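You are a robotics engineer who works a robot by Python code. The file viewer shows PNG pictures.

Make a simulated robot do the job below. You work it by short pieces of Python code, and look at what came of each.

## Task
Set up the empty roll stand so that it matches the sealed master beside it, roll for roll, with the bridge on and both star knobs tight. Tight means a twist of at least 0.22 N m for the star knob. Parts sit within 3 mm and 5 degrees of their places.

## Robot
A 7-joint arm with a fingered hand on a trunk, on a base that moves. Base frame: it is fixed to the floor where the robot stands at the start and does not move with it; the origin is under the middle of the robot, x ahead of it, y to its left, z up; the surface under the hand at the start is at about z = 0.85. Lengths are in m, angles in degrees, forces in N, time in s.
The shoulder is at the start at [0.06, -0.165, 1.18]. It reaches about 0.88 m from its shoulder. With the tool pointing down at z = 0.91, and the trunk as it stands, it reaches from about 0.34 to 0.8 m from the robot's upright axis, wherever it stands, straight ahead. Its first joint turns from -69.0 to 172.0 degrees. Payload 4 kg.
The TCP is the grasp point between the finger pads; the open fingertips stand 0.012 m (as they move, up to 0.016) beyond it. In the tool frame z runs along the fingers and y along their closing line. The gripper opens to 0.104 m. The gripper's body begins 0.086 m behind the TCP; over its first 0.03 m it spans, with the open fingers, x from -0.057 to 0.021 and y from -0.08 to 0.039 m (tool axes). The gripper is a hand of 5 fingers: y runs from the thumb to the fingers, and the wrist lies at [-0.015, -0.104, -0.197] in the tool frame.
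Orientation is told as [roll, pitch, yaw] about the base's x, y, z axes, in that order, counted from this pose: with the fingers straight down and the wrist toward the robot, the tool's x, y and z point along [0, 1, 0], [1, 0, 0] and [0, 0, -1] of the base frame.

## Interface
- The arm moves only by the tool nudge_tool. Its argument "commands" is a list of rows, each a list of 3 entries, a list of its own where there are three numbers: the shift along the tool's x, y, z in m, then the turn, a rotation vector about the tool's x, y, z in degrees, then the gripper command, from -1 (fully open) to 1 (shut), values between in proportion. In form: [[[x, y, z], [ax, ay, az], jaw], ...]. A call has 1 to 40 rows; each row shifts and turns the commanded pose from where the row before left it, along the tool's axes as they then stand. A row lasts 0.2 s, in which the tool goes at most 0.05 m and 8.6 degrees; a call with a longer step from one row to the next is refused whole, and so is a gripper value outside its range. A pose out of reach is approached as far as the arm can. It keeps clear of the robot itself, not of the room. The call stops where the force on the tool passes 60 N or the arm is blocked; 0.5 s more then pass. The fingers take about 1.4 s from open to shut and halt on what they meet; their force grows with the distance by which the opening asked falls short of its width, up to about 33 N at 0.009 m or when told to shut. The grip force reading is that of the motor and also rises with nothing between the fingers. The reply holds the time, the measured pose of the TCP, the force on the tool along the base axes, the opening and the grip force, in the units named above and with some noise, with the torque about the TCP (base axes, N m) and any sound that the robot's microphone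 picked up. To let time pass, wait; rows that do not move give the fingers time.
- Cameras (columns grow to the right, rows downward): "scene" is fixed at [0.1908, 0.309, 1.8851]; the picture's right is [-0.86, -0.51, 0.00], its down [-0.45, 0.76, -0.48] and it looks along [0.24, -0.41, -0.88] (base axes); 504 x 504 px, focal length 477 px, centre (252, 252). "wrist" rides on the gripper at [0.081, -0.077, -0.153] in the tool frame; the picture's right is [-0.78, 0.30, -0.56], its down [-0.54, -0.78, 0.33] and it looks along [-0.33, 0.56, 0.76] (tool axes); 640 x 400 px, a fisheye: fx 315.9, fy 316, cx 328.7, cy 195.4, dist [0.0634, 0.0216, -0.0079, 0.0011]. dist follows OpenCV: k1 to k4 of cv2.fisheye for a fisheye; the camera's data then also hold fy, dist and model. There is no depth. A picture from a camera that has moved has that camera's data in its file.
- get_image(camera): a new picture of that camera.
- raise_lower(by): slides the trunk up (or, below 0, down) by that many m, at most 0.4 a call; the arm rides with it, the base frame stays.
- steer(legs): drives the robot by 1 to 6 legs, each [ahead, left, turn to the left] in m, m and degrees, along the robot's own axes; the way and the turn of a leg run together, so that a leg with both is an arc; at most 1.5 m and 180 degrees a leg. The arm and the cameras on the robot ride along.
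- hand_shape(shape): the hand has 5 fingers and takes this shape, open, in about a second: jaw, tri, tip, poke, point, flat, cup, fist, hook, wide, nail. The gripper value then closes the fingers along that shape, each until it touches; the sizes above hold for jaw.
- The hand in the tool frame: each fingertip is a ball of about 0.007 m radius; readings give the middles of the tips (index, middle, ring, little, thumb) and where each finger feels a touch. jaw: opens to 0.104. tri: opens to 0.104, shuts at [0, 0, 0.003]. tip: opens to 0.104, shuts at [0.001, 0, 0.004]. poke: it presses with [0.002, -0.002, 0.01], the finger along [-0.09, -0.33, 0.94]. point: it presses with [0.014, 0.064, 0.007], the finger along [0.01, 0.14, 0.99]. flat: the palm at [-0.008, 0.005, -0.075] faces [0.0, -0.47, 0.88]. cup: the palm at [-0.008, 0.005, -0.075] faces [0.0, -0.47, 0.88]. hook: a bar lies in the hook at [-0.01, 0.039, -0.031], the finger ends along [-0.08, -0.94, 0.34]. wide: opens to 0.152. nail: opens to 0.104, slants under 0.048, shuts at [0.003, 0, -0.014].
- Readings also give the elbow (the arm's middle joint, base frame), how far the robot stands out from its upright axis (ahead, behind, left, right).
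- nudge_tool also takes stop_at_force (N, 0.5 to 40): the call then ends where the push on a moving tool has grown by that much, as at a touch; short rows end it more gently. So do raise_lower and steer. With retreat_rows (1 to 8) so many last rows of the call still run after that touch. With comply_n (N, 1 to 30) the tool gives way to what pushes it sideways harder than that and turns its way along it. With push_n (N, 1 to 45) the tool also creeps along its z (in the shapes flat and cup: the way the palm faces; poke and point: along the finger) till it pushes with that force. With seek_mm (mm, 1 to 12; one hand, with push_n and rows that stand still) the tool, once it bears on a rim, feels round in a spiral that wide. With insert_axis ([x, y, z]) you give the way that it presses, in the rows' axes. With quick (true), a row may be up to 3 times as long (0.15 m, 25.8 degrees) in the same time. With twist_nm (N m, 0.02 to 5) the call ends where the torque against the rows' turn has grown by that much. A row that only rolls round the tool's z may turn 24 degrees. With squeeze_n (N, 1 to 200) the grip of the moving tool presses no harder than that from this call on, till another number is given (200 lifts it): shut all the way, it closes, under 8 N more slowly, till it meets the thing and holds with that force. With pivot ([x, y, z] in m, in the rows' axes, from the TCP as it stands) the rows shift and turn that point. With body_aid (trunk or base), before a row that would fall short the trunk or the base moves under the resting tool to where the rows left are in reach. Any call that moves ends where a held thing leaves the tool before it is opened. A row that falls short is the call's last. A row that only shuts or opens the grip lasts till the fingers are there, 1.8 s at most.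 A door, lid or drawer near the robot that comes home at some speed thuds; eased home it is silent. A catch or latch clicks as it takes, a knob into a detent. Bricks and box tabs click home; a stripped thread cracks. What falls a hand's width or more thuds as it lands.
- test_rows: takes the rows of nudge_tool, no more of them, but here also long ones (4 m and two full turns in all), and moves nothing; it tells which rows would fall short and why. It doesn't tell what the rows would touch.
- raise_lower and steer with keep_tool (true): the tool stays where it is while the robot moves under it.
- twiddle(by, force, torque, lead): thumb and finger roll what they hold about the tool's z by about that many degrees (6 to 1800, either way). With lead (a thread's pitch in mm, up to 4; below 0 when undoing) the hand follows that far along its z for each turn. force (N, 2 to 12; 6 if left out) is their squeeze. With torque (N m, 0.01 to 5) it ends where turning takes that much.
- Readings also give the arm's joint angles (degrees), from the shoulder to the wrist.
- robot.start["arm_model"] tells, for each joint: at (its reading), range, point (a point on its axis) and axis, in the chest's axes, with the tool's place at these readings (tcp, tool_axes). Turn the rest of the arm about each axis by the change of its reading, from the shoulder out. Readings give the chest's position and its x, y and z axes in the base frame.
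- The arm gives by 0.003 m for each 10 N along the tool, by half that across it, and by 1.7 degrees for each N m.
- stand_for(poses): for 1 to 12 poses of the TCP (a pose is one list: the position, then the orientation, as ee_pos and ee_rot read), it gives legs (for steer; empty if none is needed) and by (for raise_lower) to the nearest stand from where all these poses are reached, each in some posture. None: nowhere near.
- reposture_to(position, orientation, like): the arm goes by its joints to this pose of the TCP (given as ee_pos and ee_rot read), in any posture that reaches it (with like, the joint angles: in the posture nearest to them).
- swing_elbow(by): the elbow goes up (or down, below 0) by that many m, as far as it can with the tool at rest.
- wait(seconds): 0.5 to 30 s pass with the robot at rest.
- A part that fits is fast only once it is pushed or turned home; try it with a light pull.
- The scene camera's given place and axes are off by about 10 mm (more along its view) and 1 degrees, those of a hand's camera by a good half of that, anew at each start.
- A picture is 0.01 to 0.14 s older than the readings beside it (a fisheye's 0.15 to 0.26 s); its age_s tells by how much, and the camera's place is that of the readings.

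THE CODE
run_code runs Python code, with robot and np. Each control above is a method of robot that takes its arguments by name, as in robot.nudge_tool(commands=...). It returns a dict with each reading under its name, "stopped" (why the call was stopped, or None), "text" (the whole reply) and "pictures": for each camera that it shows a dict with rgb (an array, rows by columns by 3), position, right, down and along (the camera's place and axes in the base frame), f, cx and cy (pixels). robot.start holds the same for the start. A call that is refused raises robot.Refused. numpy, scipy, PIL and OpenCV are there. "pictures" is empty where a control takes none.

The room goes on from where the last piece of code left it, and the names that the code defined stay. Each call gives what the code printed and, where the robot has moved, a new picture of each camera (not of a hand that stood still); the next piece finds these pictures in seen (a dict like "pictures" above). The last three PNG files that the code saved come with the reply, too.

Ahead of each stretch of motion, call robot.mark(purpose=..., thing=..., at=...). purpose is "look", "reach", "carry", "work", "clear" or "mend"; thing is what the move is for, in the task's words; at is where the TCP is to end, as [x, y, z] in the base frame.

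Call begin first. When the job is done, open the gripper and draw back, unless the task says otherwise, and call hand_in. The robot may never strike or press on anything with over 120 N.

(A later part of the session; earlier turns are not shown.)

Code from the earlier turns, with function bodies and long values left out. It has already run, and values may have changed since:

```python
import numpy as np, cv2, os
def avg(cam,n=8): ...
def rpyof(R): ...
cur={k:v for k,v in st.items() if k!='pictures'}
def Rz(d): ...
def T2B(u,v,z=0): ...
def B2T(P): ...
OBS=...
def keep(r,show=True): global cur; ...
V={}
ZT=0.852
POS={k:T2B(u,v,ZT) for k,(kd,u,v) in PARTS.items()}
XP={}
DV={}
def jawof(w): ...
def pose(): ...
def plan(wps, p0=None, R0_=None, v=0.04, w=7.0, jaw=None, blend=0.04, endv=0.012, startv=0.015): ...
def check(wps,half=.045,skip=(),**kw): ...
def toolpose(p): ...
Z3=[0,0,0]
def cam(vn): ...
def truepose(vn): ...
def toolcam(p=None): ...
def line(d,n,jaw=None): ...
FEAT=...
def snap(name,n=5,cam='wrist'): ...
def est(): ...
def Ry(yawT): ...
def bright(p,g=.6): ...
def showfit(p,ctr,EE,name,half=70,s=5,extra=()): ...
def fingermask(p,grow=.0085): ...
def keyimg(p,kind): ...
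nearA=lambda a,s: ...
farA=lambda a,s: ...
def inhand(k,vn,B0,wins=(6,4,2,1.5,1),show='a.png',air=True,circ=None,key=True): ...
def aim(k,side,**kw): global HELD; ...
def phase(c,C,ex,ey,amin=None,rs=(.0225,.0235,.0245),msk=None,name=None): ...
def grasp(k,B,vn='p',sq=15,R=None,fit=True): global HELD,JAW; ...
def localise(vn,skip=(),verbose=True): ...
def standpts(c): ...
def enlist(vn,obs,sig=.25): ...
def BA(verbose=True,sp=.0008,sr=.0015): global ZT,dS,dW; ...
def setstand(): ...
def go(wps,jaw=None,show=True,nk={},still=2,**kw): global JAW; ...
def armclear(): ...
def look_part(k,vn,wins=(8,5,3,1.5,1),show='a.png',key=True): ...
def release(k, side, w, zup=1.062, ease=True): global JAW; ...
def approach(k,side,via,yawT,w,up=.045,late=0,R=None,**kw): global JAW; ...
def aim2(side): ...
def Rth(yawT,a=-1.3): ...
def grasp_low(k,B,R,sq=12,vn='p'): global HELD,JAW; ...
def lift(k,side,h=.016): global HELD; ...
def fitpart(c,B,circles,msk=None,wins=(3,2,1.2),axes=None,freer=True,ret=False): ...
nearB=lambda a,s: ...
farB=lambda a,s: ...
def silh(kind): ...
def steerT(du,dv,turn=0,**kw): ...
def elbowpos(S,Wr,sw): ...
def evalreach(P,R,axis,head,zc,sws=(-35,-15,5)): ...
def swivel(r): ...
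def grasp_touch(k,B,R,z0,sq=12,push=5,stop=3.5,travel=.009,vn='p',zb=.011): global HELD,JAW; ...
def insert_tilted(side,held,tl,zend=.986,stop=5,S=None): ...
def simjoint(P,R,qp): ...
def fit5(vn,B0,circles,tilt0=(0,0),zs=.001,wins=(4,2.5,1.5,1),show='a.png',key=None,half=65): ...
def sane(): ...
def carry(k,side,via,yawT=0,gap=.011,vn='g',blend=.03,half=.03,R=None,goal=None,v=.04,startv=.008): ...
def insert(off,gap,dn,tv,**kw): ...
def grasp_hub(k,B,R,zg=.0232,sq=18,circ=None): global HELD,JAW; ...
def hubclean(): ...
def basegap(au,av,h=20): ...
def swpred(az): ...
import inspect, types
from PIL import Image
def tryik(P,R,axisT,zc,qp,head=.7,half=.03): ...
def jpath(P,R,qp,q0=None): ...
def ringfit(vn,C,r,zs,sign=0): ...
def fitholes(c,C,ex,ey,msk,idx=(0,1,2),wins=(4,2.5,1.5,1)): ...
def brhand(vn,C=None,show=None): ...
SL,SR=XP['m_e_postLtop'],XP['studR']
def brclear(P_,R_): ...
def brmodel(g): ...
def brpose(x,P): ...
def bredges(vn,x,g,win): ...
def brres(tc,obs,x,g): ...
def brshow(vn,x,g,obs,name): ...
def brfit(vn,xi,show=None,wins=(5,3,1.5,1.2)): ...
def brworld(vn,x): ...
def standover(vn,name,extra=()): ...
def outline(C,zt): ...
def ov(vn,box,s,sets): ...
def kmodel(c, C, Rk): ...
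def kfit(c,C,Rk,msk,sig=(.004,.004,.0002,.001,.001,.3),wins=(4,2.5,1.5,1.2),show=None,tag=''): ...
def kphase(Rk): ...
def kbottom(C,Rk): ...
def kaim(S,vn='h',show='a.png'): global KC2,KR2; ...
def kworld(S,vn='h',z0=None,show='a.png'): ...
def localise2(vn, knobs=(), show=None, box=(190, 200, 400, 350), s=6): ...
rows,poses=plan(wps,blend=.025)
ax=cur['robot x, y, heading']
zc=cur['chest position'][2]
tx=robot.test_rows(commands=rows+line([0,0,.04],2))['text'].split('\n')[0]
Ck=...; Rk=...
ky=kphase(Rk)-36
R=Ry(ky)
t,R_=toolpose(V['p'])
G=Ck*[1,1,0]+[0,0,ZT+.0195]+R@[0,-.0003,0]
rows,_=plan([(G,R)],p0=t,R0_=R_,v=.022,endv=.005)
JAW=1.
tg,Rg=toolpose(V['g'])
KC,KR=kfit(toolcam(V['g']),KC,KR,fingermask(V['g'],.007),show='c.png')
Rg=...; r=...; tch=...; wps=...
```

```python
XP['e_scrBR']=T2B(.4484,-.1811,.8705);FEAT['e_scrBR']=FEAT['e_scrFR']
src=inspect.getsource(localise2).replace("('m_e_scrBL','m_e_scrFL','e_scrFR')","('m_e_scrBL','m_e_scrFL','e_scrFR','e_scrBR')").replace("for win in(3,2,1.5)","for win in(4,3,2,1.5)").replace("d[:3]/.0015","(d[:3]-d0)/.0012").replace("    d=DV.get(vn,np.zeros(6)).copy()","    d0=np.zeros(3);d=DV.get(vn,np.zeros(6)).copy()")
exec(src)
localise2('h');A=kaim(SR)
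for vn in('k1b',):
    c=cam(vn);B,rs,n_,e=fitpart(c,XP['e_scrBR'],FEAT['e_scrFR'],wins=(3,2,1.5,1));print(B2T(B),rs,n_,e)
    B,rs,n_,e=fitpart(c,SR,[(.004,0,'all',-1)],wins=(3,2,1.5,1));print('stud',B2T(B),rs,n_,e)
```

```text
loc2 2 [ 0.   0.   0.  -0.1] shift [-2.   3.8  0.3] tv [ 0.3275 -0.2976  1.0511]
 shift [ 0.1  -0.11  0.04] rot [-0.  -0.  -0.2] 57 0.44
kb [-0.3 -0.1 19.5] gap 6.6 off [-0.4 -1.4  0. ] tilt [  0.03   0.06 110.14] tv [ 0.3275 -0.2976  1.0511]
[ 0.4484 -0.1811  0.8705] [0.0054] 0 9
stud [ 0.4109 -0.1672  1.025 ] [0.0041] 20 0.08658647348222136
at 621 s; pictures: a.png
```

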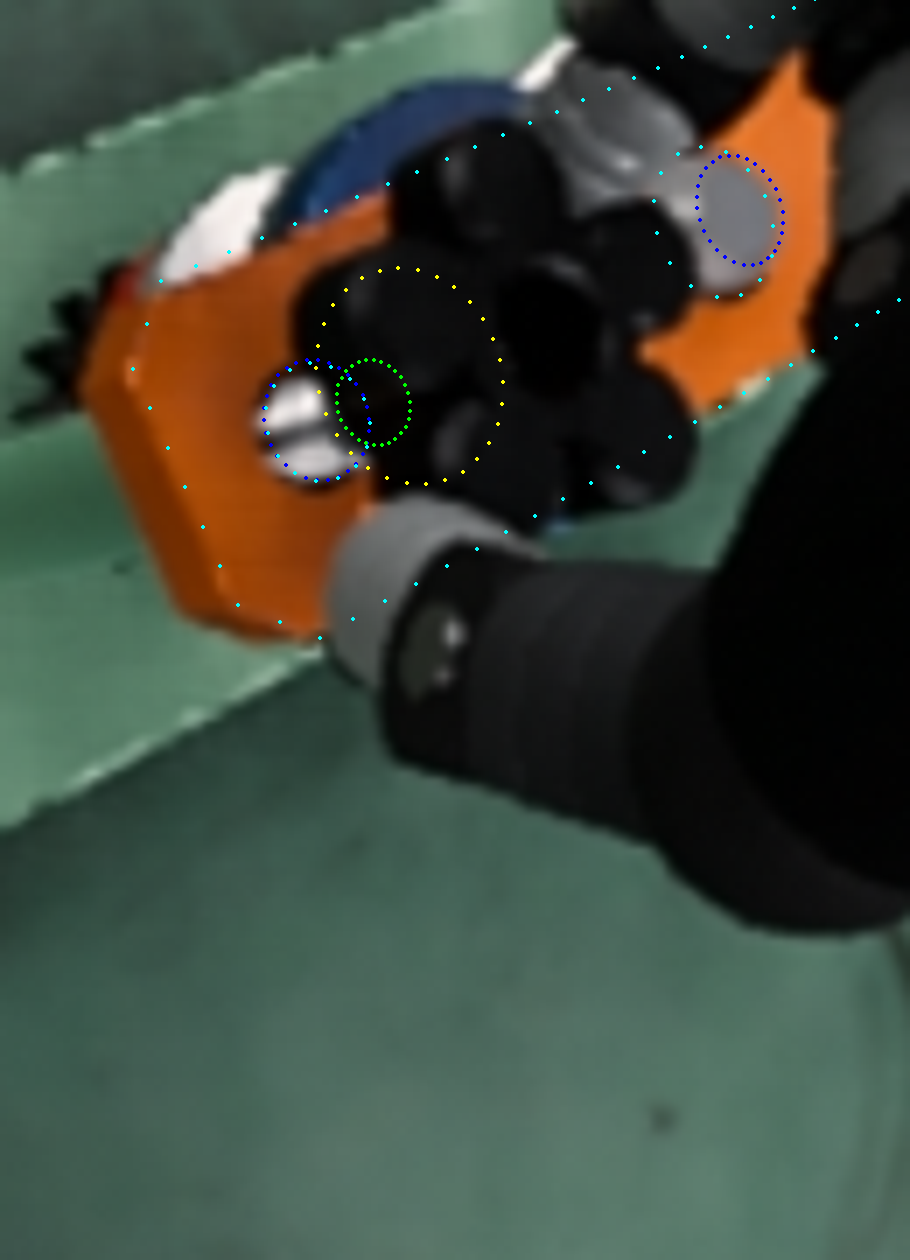

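```python
off,gap,dn,tv,kb=A
rows=line(np.array([.0001,-.0023,0])+dn*.003,2)+line(dn*.0105,8)
r=keep(robot.nudge_tool(commands=rows,stop_at_force=3));print(r['fingertips'],r.get('touch'),[l for l in r['text'].split('\n') if 'sound' in l or 'hear' in l])
snap('h');localise2('h');A=kaim(SR)
```

```text
t 622.9 stop None pos [0.3305, -0.302, 1.0387] rot [0.0, 0.1, 110.1] F [-0.3, 1.7, 0.5] M [0.01, 0.01, -0.01] w 0.0279 g 10.1 
   q [78.5, 67.5, -88.0, 106.0, 119.5, -72.6, -78.3] elbowT [ 0.314 -0.503  1.278] base [-0.0891, -0.1098, 0.7] chest [-0.0901, -0.1152, 1.3085]
[[0.0003, 0.0201, 0.0041], [-0.0079, -0.0028, -0.058], [-0.0249, -0.0056, -0.0647], [-0.0364, -0.0055, -0.0698], [0.0004, -0.0219, 0.0033]] [[-0.0001, 0.0175, 0.0043], None, None, None, [-0.0003, -0.0167, 0.0027]] []
loc2 2 [-0.2  0.1  0.2 -0.2] shift [-1.7  1.8  0.1] tv [ 0.3289 -0.2996  1.0387]
 shift [ 0.58 -0.58  0.03] rot [-0.  -0.   0.5] 48 0.29
kb [-0.4  0.5 19.5] gap -5.8 off [ 0.3  0.2 -0. ] tilt [  0.03   0.09 110.17] tv [ 0.3289 -0.2996  1.0387]
at 623 s; pictures: scene, wrist, a.png
```

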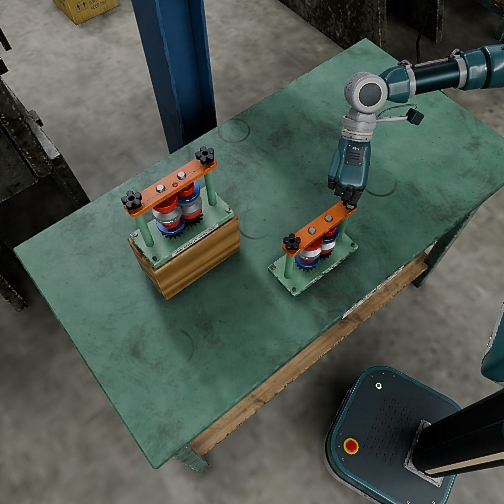

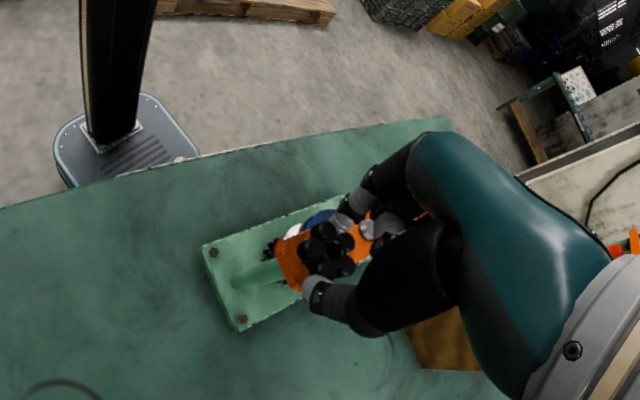

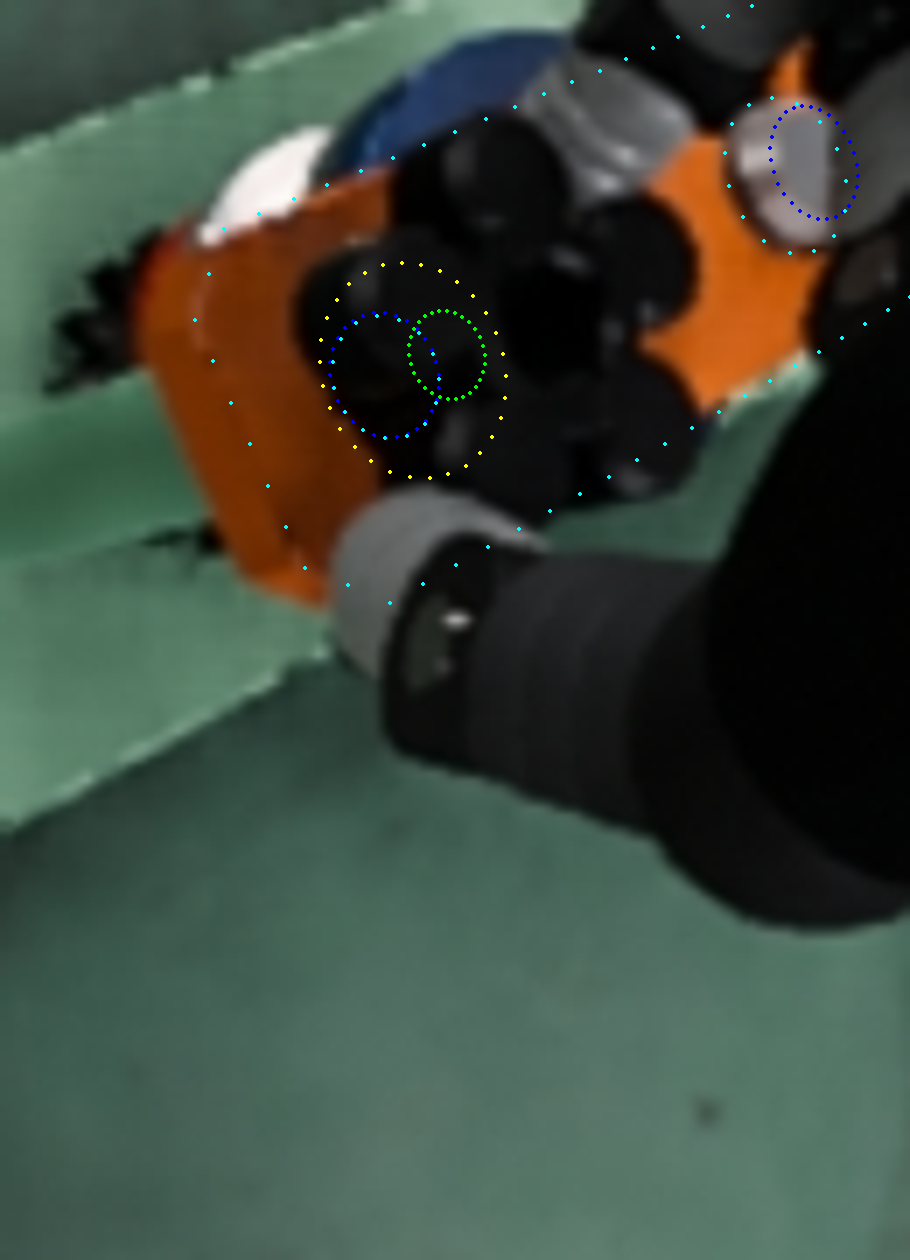

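```python
robot.mark(purpose='work',thing='star knob on the right stud: screw down tight',at=[float(a) for a in SR+[0,0,.009]])
rows=[[Z3,Z3,JAW],[Z3,[0,0,4.],JAW]]+[[Z3,[0,0,8.],JAW]]*5+[[Z3,[0,0,4.],JAW],[Z3,Z3,JAW],[Z3,Z3,JAW]]
r=keep(robot.nudge_tool(commands=rows,push_n=2.5,twist_nm=.1,pivot=[-.0002,.0005,0]));print(r['fingertips'],r.get('touch'),r.get('mean force'),armclear())
snap('h');localise2('h');C1,R1=kworld(SR,z0=1.040,show=None);V['k2a']=V['h'];DV['k2a']=DV['h']
if r['stopped'] is None:
    r=keep(robot.twiddle(by=1200,force=6,lead=1.5));print(r['text'][-200:],r['fingertips'],r.get('touch'))
    snap('h');localise2('h');C1,R1=kworld(SR,z0=1.036)
```

```text
t 625.1 stop None pos [0.3295, -0.3015, 1.0381] rot [-0.1, -0.3, 62.0] F [-3.3, 1.1, 2.1] M [0.02, -0.01, 0.04] w 0.0277 g 9.9 
   q [76.1, 79.9, -88.6, 122.8, 95.6, -46.0, -24.3] elbowT [ 0.257 -0.55   1.287] base [-0.0891, -0.1098, 0.7] chest [-0.0919, -0.1139, 1.3075]
[[0.0003, 0.0201, 0.0041], [-0.0079, -0.0028, -0.058], [-0.0253, -0.0046, -0.0658], [-0.0364, -0.0055, -0.0698], [0.0004, -0.0219, 0.0033]] [[-0.001, 0.0159, 0.0043], None, None, None, [-0.0004, -0.0178, 0.0026]] [-3.22, 0.8, 2.39] ('stand', (-0.001, 'hand'))
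loc2 5 [ 0.2 -0.  -0.1  0.2  0.1 -0.3  0.   0.1 -0.2 -0. ] shift [-0.3  1.7 -1.1] tv [ 0.3291 -0.2994  1.0371]
 shift [-0.84 -0.2   0.46] rot [ 0. -0.  0.] 48 0.35
knob top [ 0.4107 -0.1692  1.0415] phase 49.4
t 682.5 stop None pos [0.3286, -0.3015, 1.0328] rot [-0.1, -0.2, 62.1] F [0.1, 0.6, 0.5] M [0.0, -0.03, 0.01] w 0.0344 g 0.1 
   q [75.4, 79.8, -88.9, 122.6, 95.2, -45.4, -24.7] elbowT [ 0.255 -0.549  1.29 ] base [-0.0892, -0.1098, 0.7] chest [-0.0893, -0.1152, 1.3077]
4, 0.24, 0.568]
chest position: [-0.0893, -0.1152, 1.3077]
chest axes: [[0.9999, 0.0163, -0.0015], [-0.0162, 0.9999, 0.0032], [0.0016, -0.0032, 1.0]]
stops so far: 1
fingers rolled: 1199.0
strokes: 29 [[0.0069, 0.024, 0.0048], [-0.0077, -0.0027, -0.0499], [-0.0247, -0.0058, -0.0596], [-0.0354, -0.0069, -0.065], [-0.0057, -0.025, 0.0032]] [[0.0044, 0.0194, 0.0049], None, None, None, None]
loc2 6 [-0.3 -0.6  0.3 -0.  -0.1  0.   0.  -0.1  0.1  0.2 -0.   0. ] shift [ 0.1  1.2 -1.5] tv [ 0.3289 -0.3001  1.0314]
 shift [-0.71  0.28 -0.21] rot [-0. -0.  0.] 60 0.34
knob top [ 0.4106 -0.169   1.0356] phase 4.5
at 682 s; pictures: scene, wrist, a.png
```

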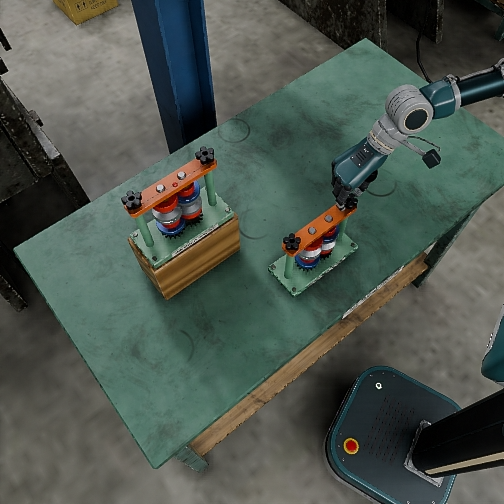

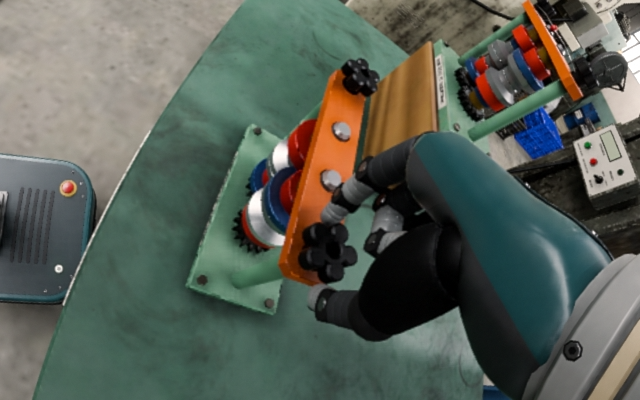

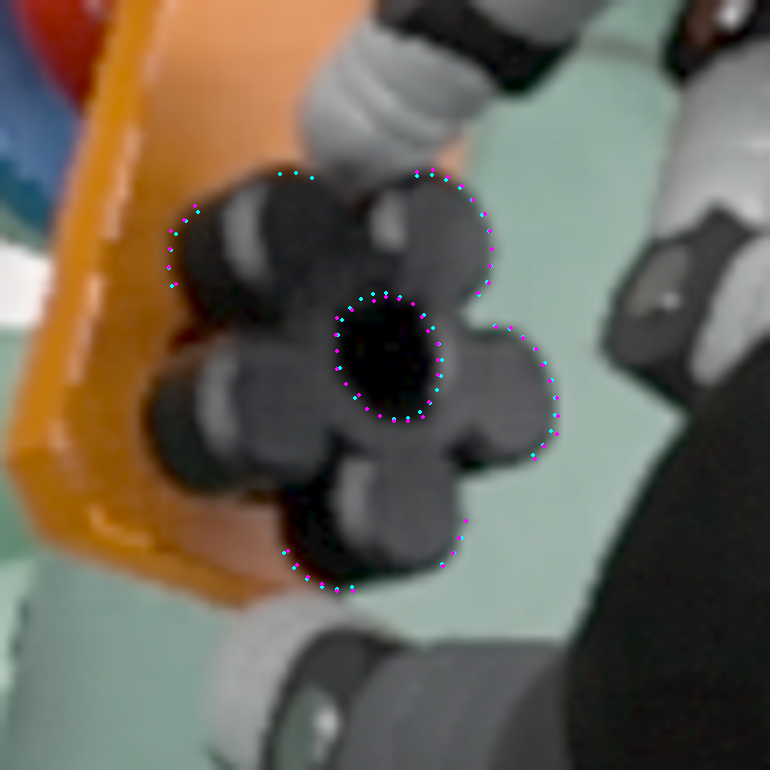

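```python
tv,Rv=truepose('h');ph0=kphase(R1);Rg=Ry(ph0+108+5)
G=SR*[1,1,0]+[0,0,1.033]+Rg@[0,-.0005,0];print((Rv.T@(G-tv)*1e3).round(1))
JAW=jawof(.056);rows,_=plan([(G,Rg)],p0=tv,R0_=Rv,v=.01,w=8,endv=.005,startv=.006);print(len(rows))
r=keep(robot.nudge_tool(commands=[[Z3,Z3,JAW]]+rows+[[Z3,Z3,JAW]]));print(r.get('touch'))
snap('h');localise2('h');C1,R1=kworld(SR,z0=1.036,show=None);tv,Rv=truepose('h');e=Rv.T@(SR-tv);print('stud in tool',(e*1e3).round(1))
if r['stopped'] is None and np.linalg.norm(e[:2]-[0,.0005])<.004:
    pre=[[[float(e[0]),float(e[1]-.0005),0],Z3,JAW]] if np.linalg.norm(e[:2]-[0,.0005])>.0012 else []
    JAW=1.;r=keep(robot.nudge_tool(commands=pre+[[Z3,Z3,1.]]*4,squeeze_n=26));print(r['fingertips'],r.get('touch'),r.get('mean force'))
    rows=[[Z3,[0,0,2.5],JAW]]*30
    print(robot.test_rows(commands=rows)['text'].split('\n')[0])
    r=keep(robot.nudge_tool(commands=rows,twist_nm=.32));print(r['fingertips'],r.get('touch'),[l for l in r['text'].split('\n') if 'sound' in l or 'hear' in l])
    snap('h');localise2('h');C1,R1=kworld(SR,z0=1.036)
```

```text
[ 0.4  0.6 -1.6]
6
t 685.2 stop None pos [0.3298, -0.3007, 1.0339] rot [0.0, -0.1, 97.8] F [-0.7, 0.3, 0.7] M [0.0, 0.02, -0.03] w 0.0569 g 0.1 
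   q [74.2, 71.1, -84.5, 110.0, 115.8, -65.3, -67.4] elbowT [ 0.296 -0.518  1.276] base [-0.0891, -0.1098, 0.7] chest [-0.0904, -0.1152, 1.3083]
None
loc2 3 [-0.1  0.4 -0.2 -0.3  0.4 -0. ] shift [-0.8  2.7 -0.9] tv [ 0.3287 -0.2981  1.0327]
 shift [-2.01 -0.37  0.58] rot [ 0. -0.  0.] 69 0.33
knob top [ 0.411  -0.1705  1.0373] phase 3.9
stud in tool [ 0.1 -0.7  7.7]
t 688.1 stop None pos [0.331, -0.304, 1.0332] rot [0.0, 0.0, 97.7] F [3.7, -0.5, 0.0] M [0.0, -0.01, -0.08] w 0.0248 g 25.9 
   q [74.1, 71.3, -84.5, 109.9, 115.8, -65.2, -67.7] elbowT [ 0.293 -0.518  1.273] base [-0.0891, -0.1098, 0.7] chest [-0.0887, -0.1151, 1.3087]
[[0.0007, 0.0204, 0.0035], [-0.0081, -0.0035, -0.0581], [-0.0253, -0.0059, -0.0646], [-0.0368, -0.0069, -0.0698], [-0.001, -0.0203, 0.0031]] [[0.0016, 0.0182, 0.004], None, None, None, [-0.0005, -0.0152, 0.0025]] [3.03, -0.9, -0.01]
every row is in reach
t 696.2 stop stopped in row 25: the torque grew by the amount asked; the commanded pose is now the measured one pos [0.3289, -0.3017, 1.0319] rot [0.1, 0.2, 41.4] F [-2.0, -1.7, -0.2] M [0.0, 0.03, 0.25] w 0.024 g 26.2 
   q [70.4, 81.5, -85.0, 129.9, 70.8, -44.7, 12.5] elbowT [ 0.248 -0.555  1.285] base [-0.0891, -0.1098, 0.7] chest [-0.0914, -0.116, 1.3084]
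[[0.0009, 0.0198, 0.0035], [-0.0077, -0.0016, -0.0579], [-0.025, -0.0048, -0.0654], [-0.0368, -0.0069, -0.0698], [0.0014, -0.0201, 0.0027]] [[0.0005, 0.0176, 0.0042], None, None, None, [0.0006, -0.0166, 0.0023]] []
loc2 5 [ 0.5  0.  -0.2  0.1  0.2 -0.2  0.1 -0.  -0.2  0. ] shift [ 0.1  0.9 -1. ] tv [ 0.3289 -0.3003  1.0313]
 shift [-0.16  0.18  0.04] rot [ 0.  0. -0.] 44 0.34
knob top [ 0.4109 -0.1683  1.0355] phase 29.2
at 696 s; pictures: scene, wrist, a.png
```

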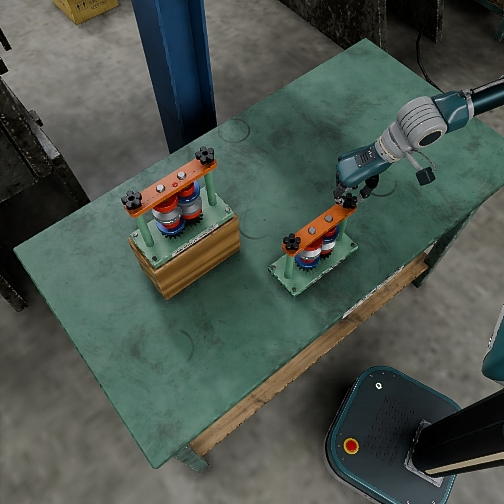

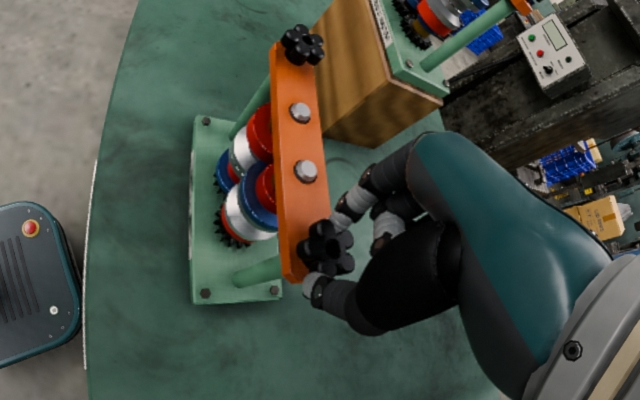

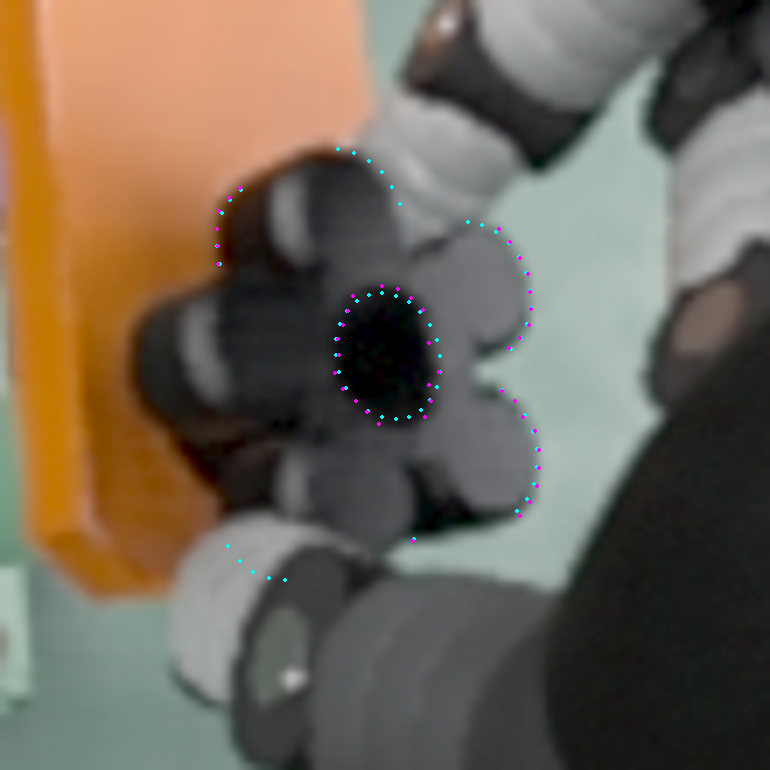

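```python
r=keep(robot.nudge_tool(commands=[[Z3,[0,0,1.5],JAW]]*14,twist_nm=.12));print(r['fingertips'],r.get('touch'),[l for l in r['text'].split('\n') if 'sound' in l or 'hear' in l])
snap('h');localise2('h');C1,R1=kworld(SR,z0=1.036)
```

```text
t 699.5 stop stopped in row 7: the torque grew by the amount asked; the commanded pose is now the measured one pos [0.3286, -0.3018, 1.0319] rot [-0.1, 0.1, 32.5] F [-2.5, -2.4, 0.2] M [0.02, 0.0, 0.34] w 0.0241 g 25.9 
   q [69.2, 81.3, -84.4, 132.9, 60.4, -47.6, 28.4] elbowT [ 0.248 -0.557  1.286] base [-0.0891, -0.1098, 0.7] chest [-0.0914, -0.1163, 1.3083]
[[0.002, 0.0206, 0.0039], [-0.0077, -0.0016, -0.0579], [-0.025, -0.0048, -0.0654], [-0.0368, -0.0069, -0.0698], [0.0014, -0.0201, 0.0027]] [[0.0013, 0.0175, 0.0036], None, None, None, [0.0013, -0.0168, 0.0025]] []
loc2 6 [-0.7 -1.1  0.2  0.2 -0.   0.1  0.1 -0.1  0.   0.1 -0.  -0. ] shift [ 0.1  1.  -0.9] tv [ 0.3283 -0.3007  1.0315]
 shift [-0.09  0.27 -0.01] rot [ 0.   0.  -0.1] 43 0.35
knob top [ 0.4109 -0.1682  1.0354] phase 22.1
at 700 s; pictures: scene, wrist, a.png
```

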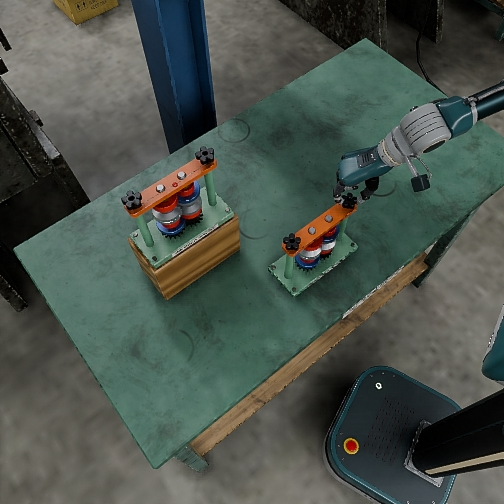

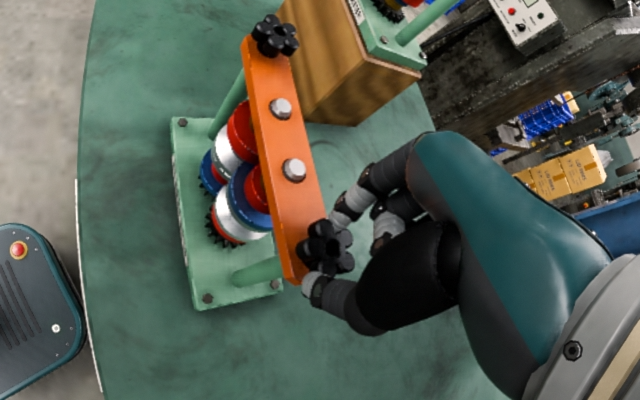

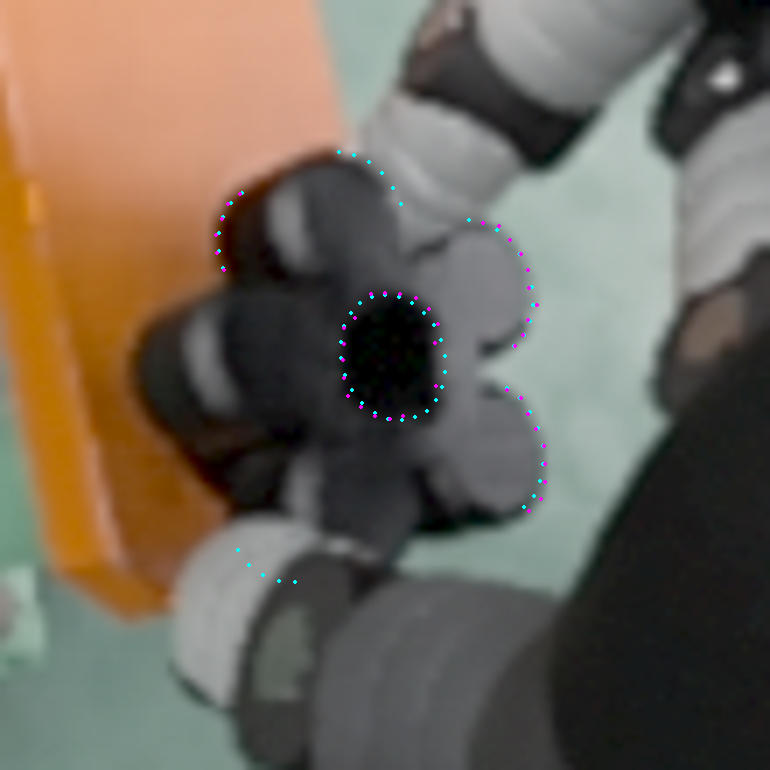

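```python
OBS['knobR']=((.393,-.187,1.0),(.43,-.15,1.037))
t,R_=pose();JAW=jawof(.06);Pend=T2B(.41,-.34,1.10)
robot.mark(purpose='clear',thing='finished roll stand',at=[float(a) for a in Pend])
r=keep(robot.nudge_tool(commands=[[Z3,Z3,JAW]]));print(r.get('touch'))
t,R_=pose();wps=[(t*[1,1,0]+[0,0,1.08],R_),(Pend,Ry(50))]
rows,poses=plan(wps,blend=.02)
tx=robot.test_rows(commands=rows)['text'].split('\n')[0];print(len(rows),tx)
if tx.startswith('every') and not r.get('touch'):
    for i,row in enumerate(rows): row[2]=JAW if i<3 else -1.
    JAW=-1.;r=keep(robot.nudge_tool(commands=rows+[[Z3,Z3,JAW]]*2))
    snap('fin',8);localise2('fin');kworld(SR,'fin',z0=1.036,show=None);kworld(SL,'fin',z0=1.036,show=None)
    sc=avg('scene');V['sfin']=sc
    Image.fromarray(V['fin']['rgb']).resize((1600,1000),Image.LANCZOS).save('a.png')
    a=np.hstack([np.asarray(Image.fromarray(sc['rgb'][135:255,115:245]).resize((780,720),Image.LANCZOS)),np.asarray(Image.fromarray(sc['rgb'][185:305,250:380]).resize((780,720),Image.LANCZOS))]);Image.fromarray(a).save('b.png')
    d=np.abs(sc['rgbf']/sc['rgbf'].mean()-V['s']['rgbf']/V['s']['rgbf'].mean()).mean(2);Image.fromarray(np.clip(d*200,0,255).astype(np.uint8)).resize((1008,1008)).save('c.png')
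```

```text
t 701.2 stop None pos [0.3296, -0.3029, 1.0333] rot [0.0, 0.2, 32.1] F [0.4, 0.8, -0.6] M [0.01, 0.0, 0.02] w 0.0613 g 0.2 
   q [69.1, 81.3, -84.4, 133.0, 59.8, -47.8, 29.3] elbowT [ 0.248 -0.557  1.286] base [-0.0891, -0.1098, 0.7] chest [-0.0902, -0.1149, 1.3082]
None
8 every row is in reach
t 704.0 stop None pos [0.2677, -0.4573, 1.1002] rot [0.0, -0.1, 30.2] F [0.9, 0.0, 0.2] M [0.01, -0.02, 0.03] w 0.0912 g 0.0 
   q [74.2, 111.2, -80.0, 128.3, 100.9, -46.7, -16.0] elbowT [ 0.088 -0.607  1.338] base [-0.0891, -0.1098, 0.7] chest [-0.0909, -0.1157, 1.3068]
loc2 5 [ 0.2 -0.2 -0.1  0.1  0.  -0.1  0.1 -0.1 -0.3  0.2] shift [-0.4  0.5 -0.7] tv [ 0.2672 -0.4569  1.0993]
 shift [-0.07 -0.32 -0.01] rot [ 0.  -0.   0.2] 60 0.23
knob top [ 0.4112 -0.1687  1.0353] phase 24.4
numpy/_core/fromnumeric.py:3860: RuntimeWarning: Mean of empty slice.
  return _methods._mean(a, axis=axis, dtype=dtype,
numpy/_core/_methods.py:144: RuntimeWarning: invalid value encountered in scalar divide
  ret = ret.dtype.type(ret / rcount)
 shift [0. 0. 0.] rot [0. 0. 0.] 0 nan
knob top [ 0.4115 -0.0046  1.036 ] phase 0.0
at 707 s; pictures: scene, wrist, a.png, b.png, c.png
```

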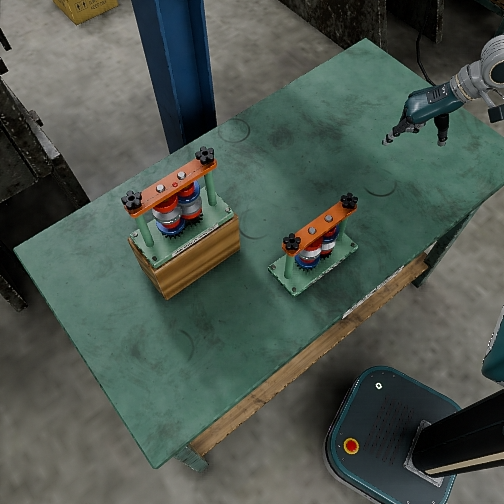

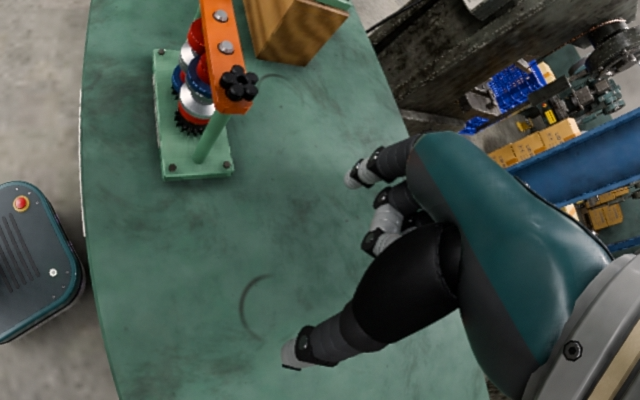

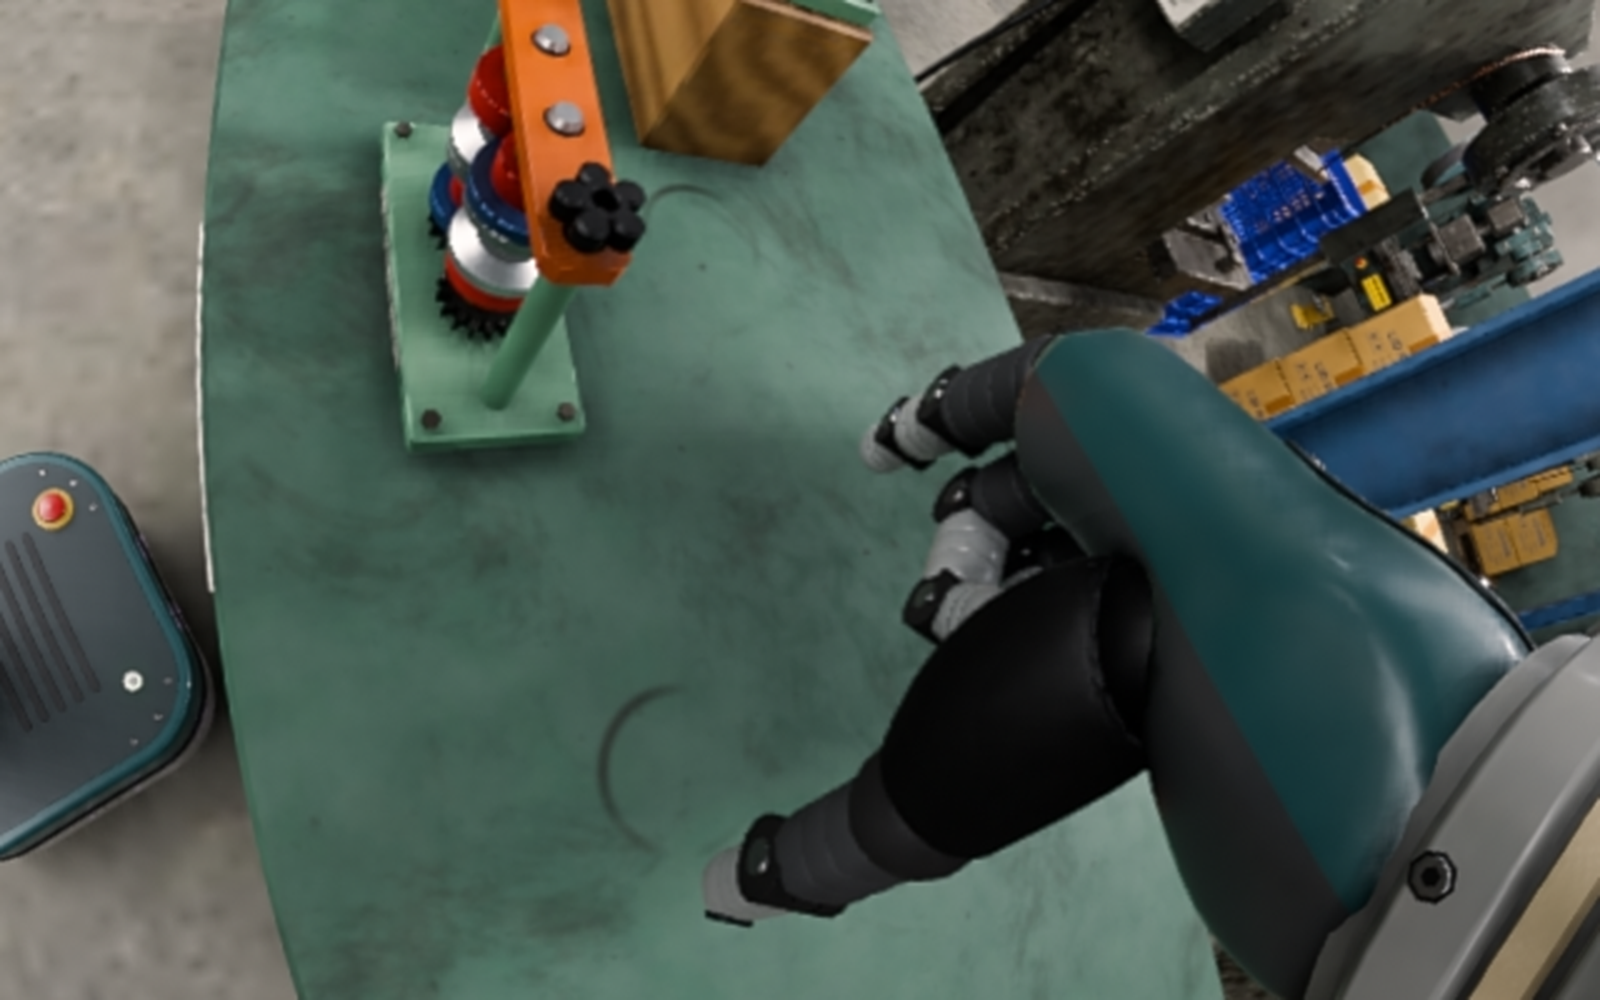

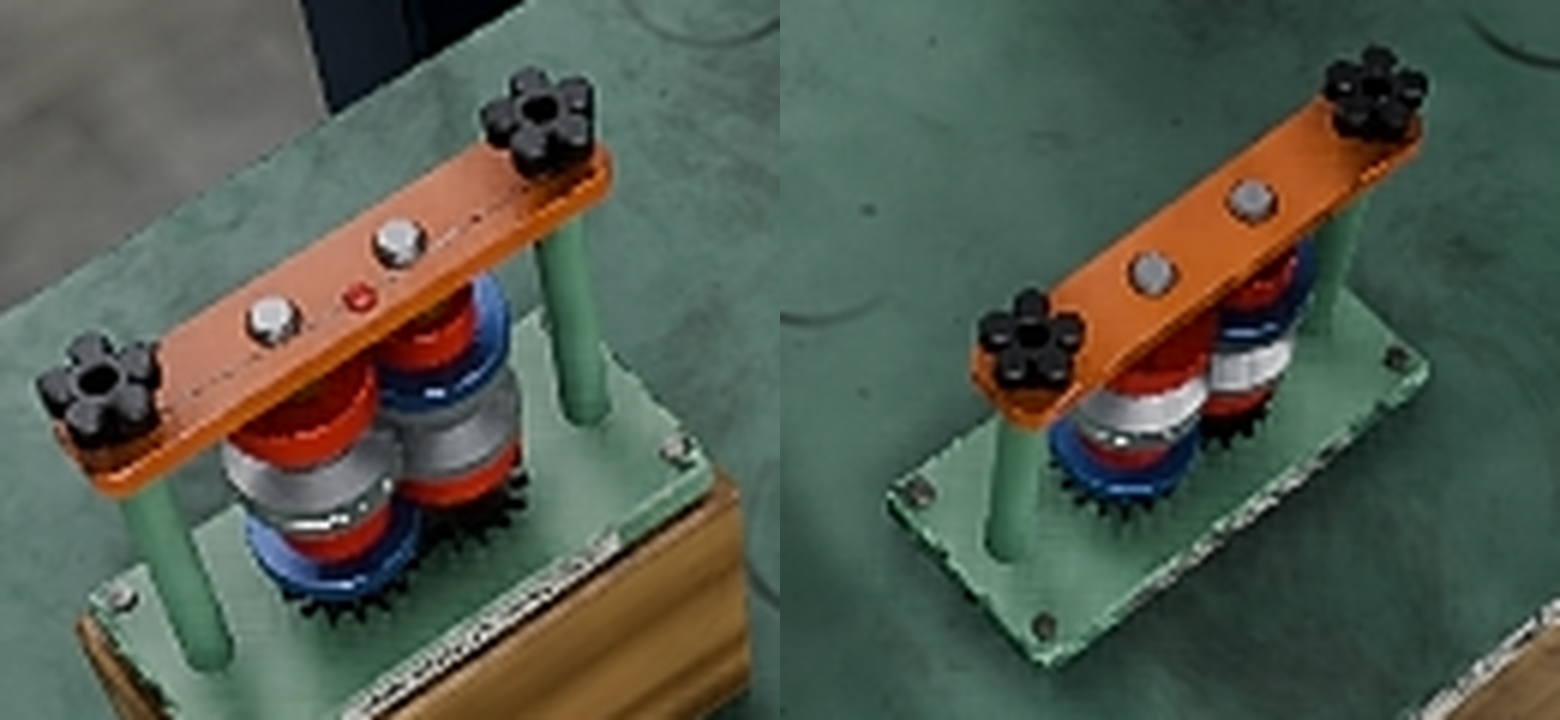

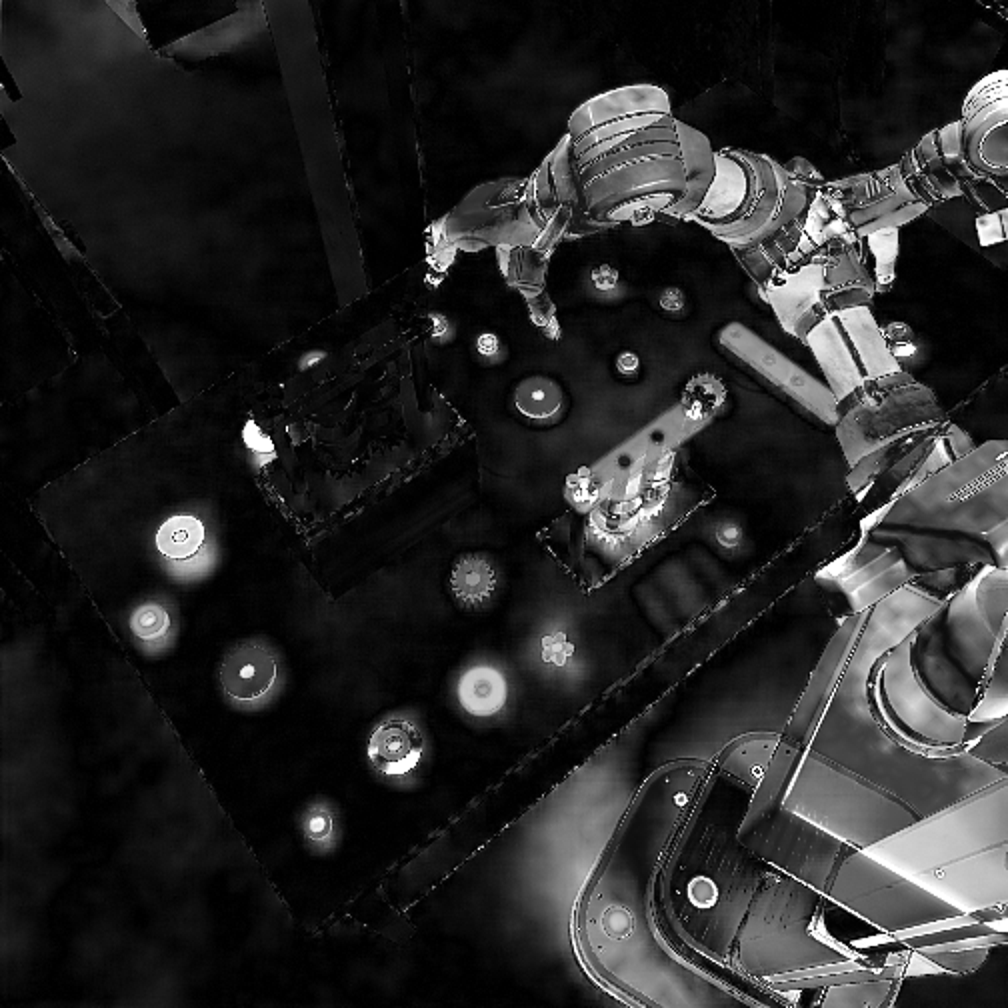

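Request:
hand_in()

```text
Handed in.
```

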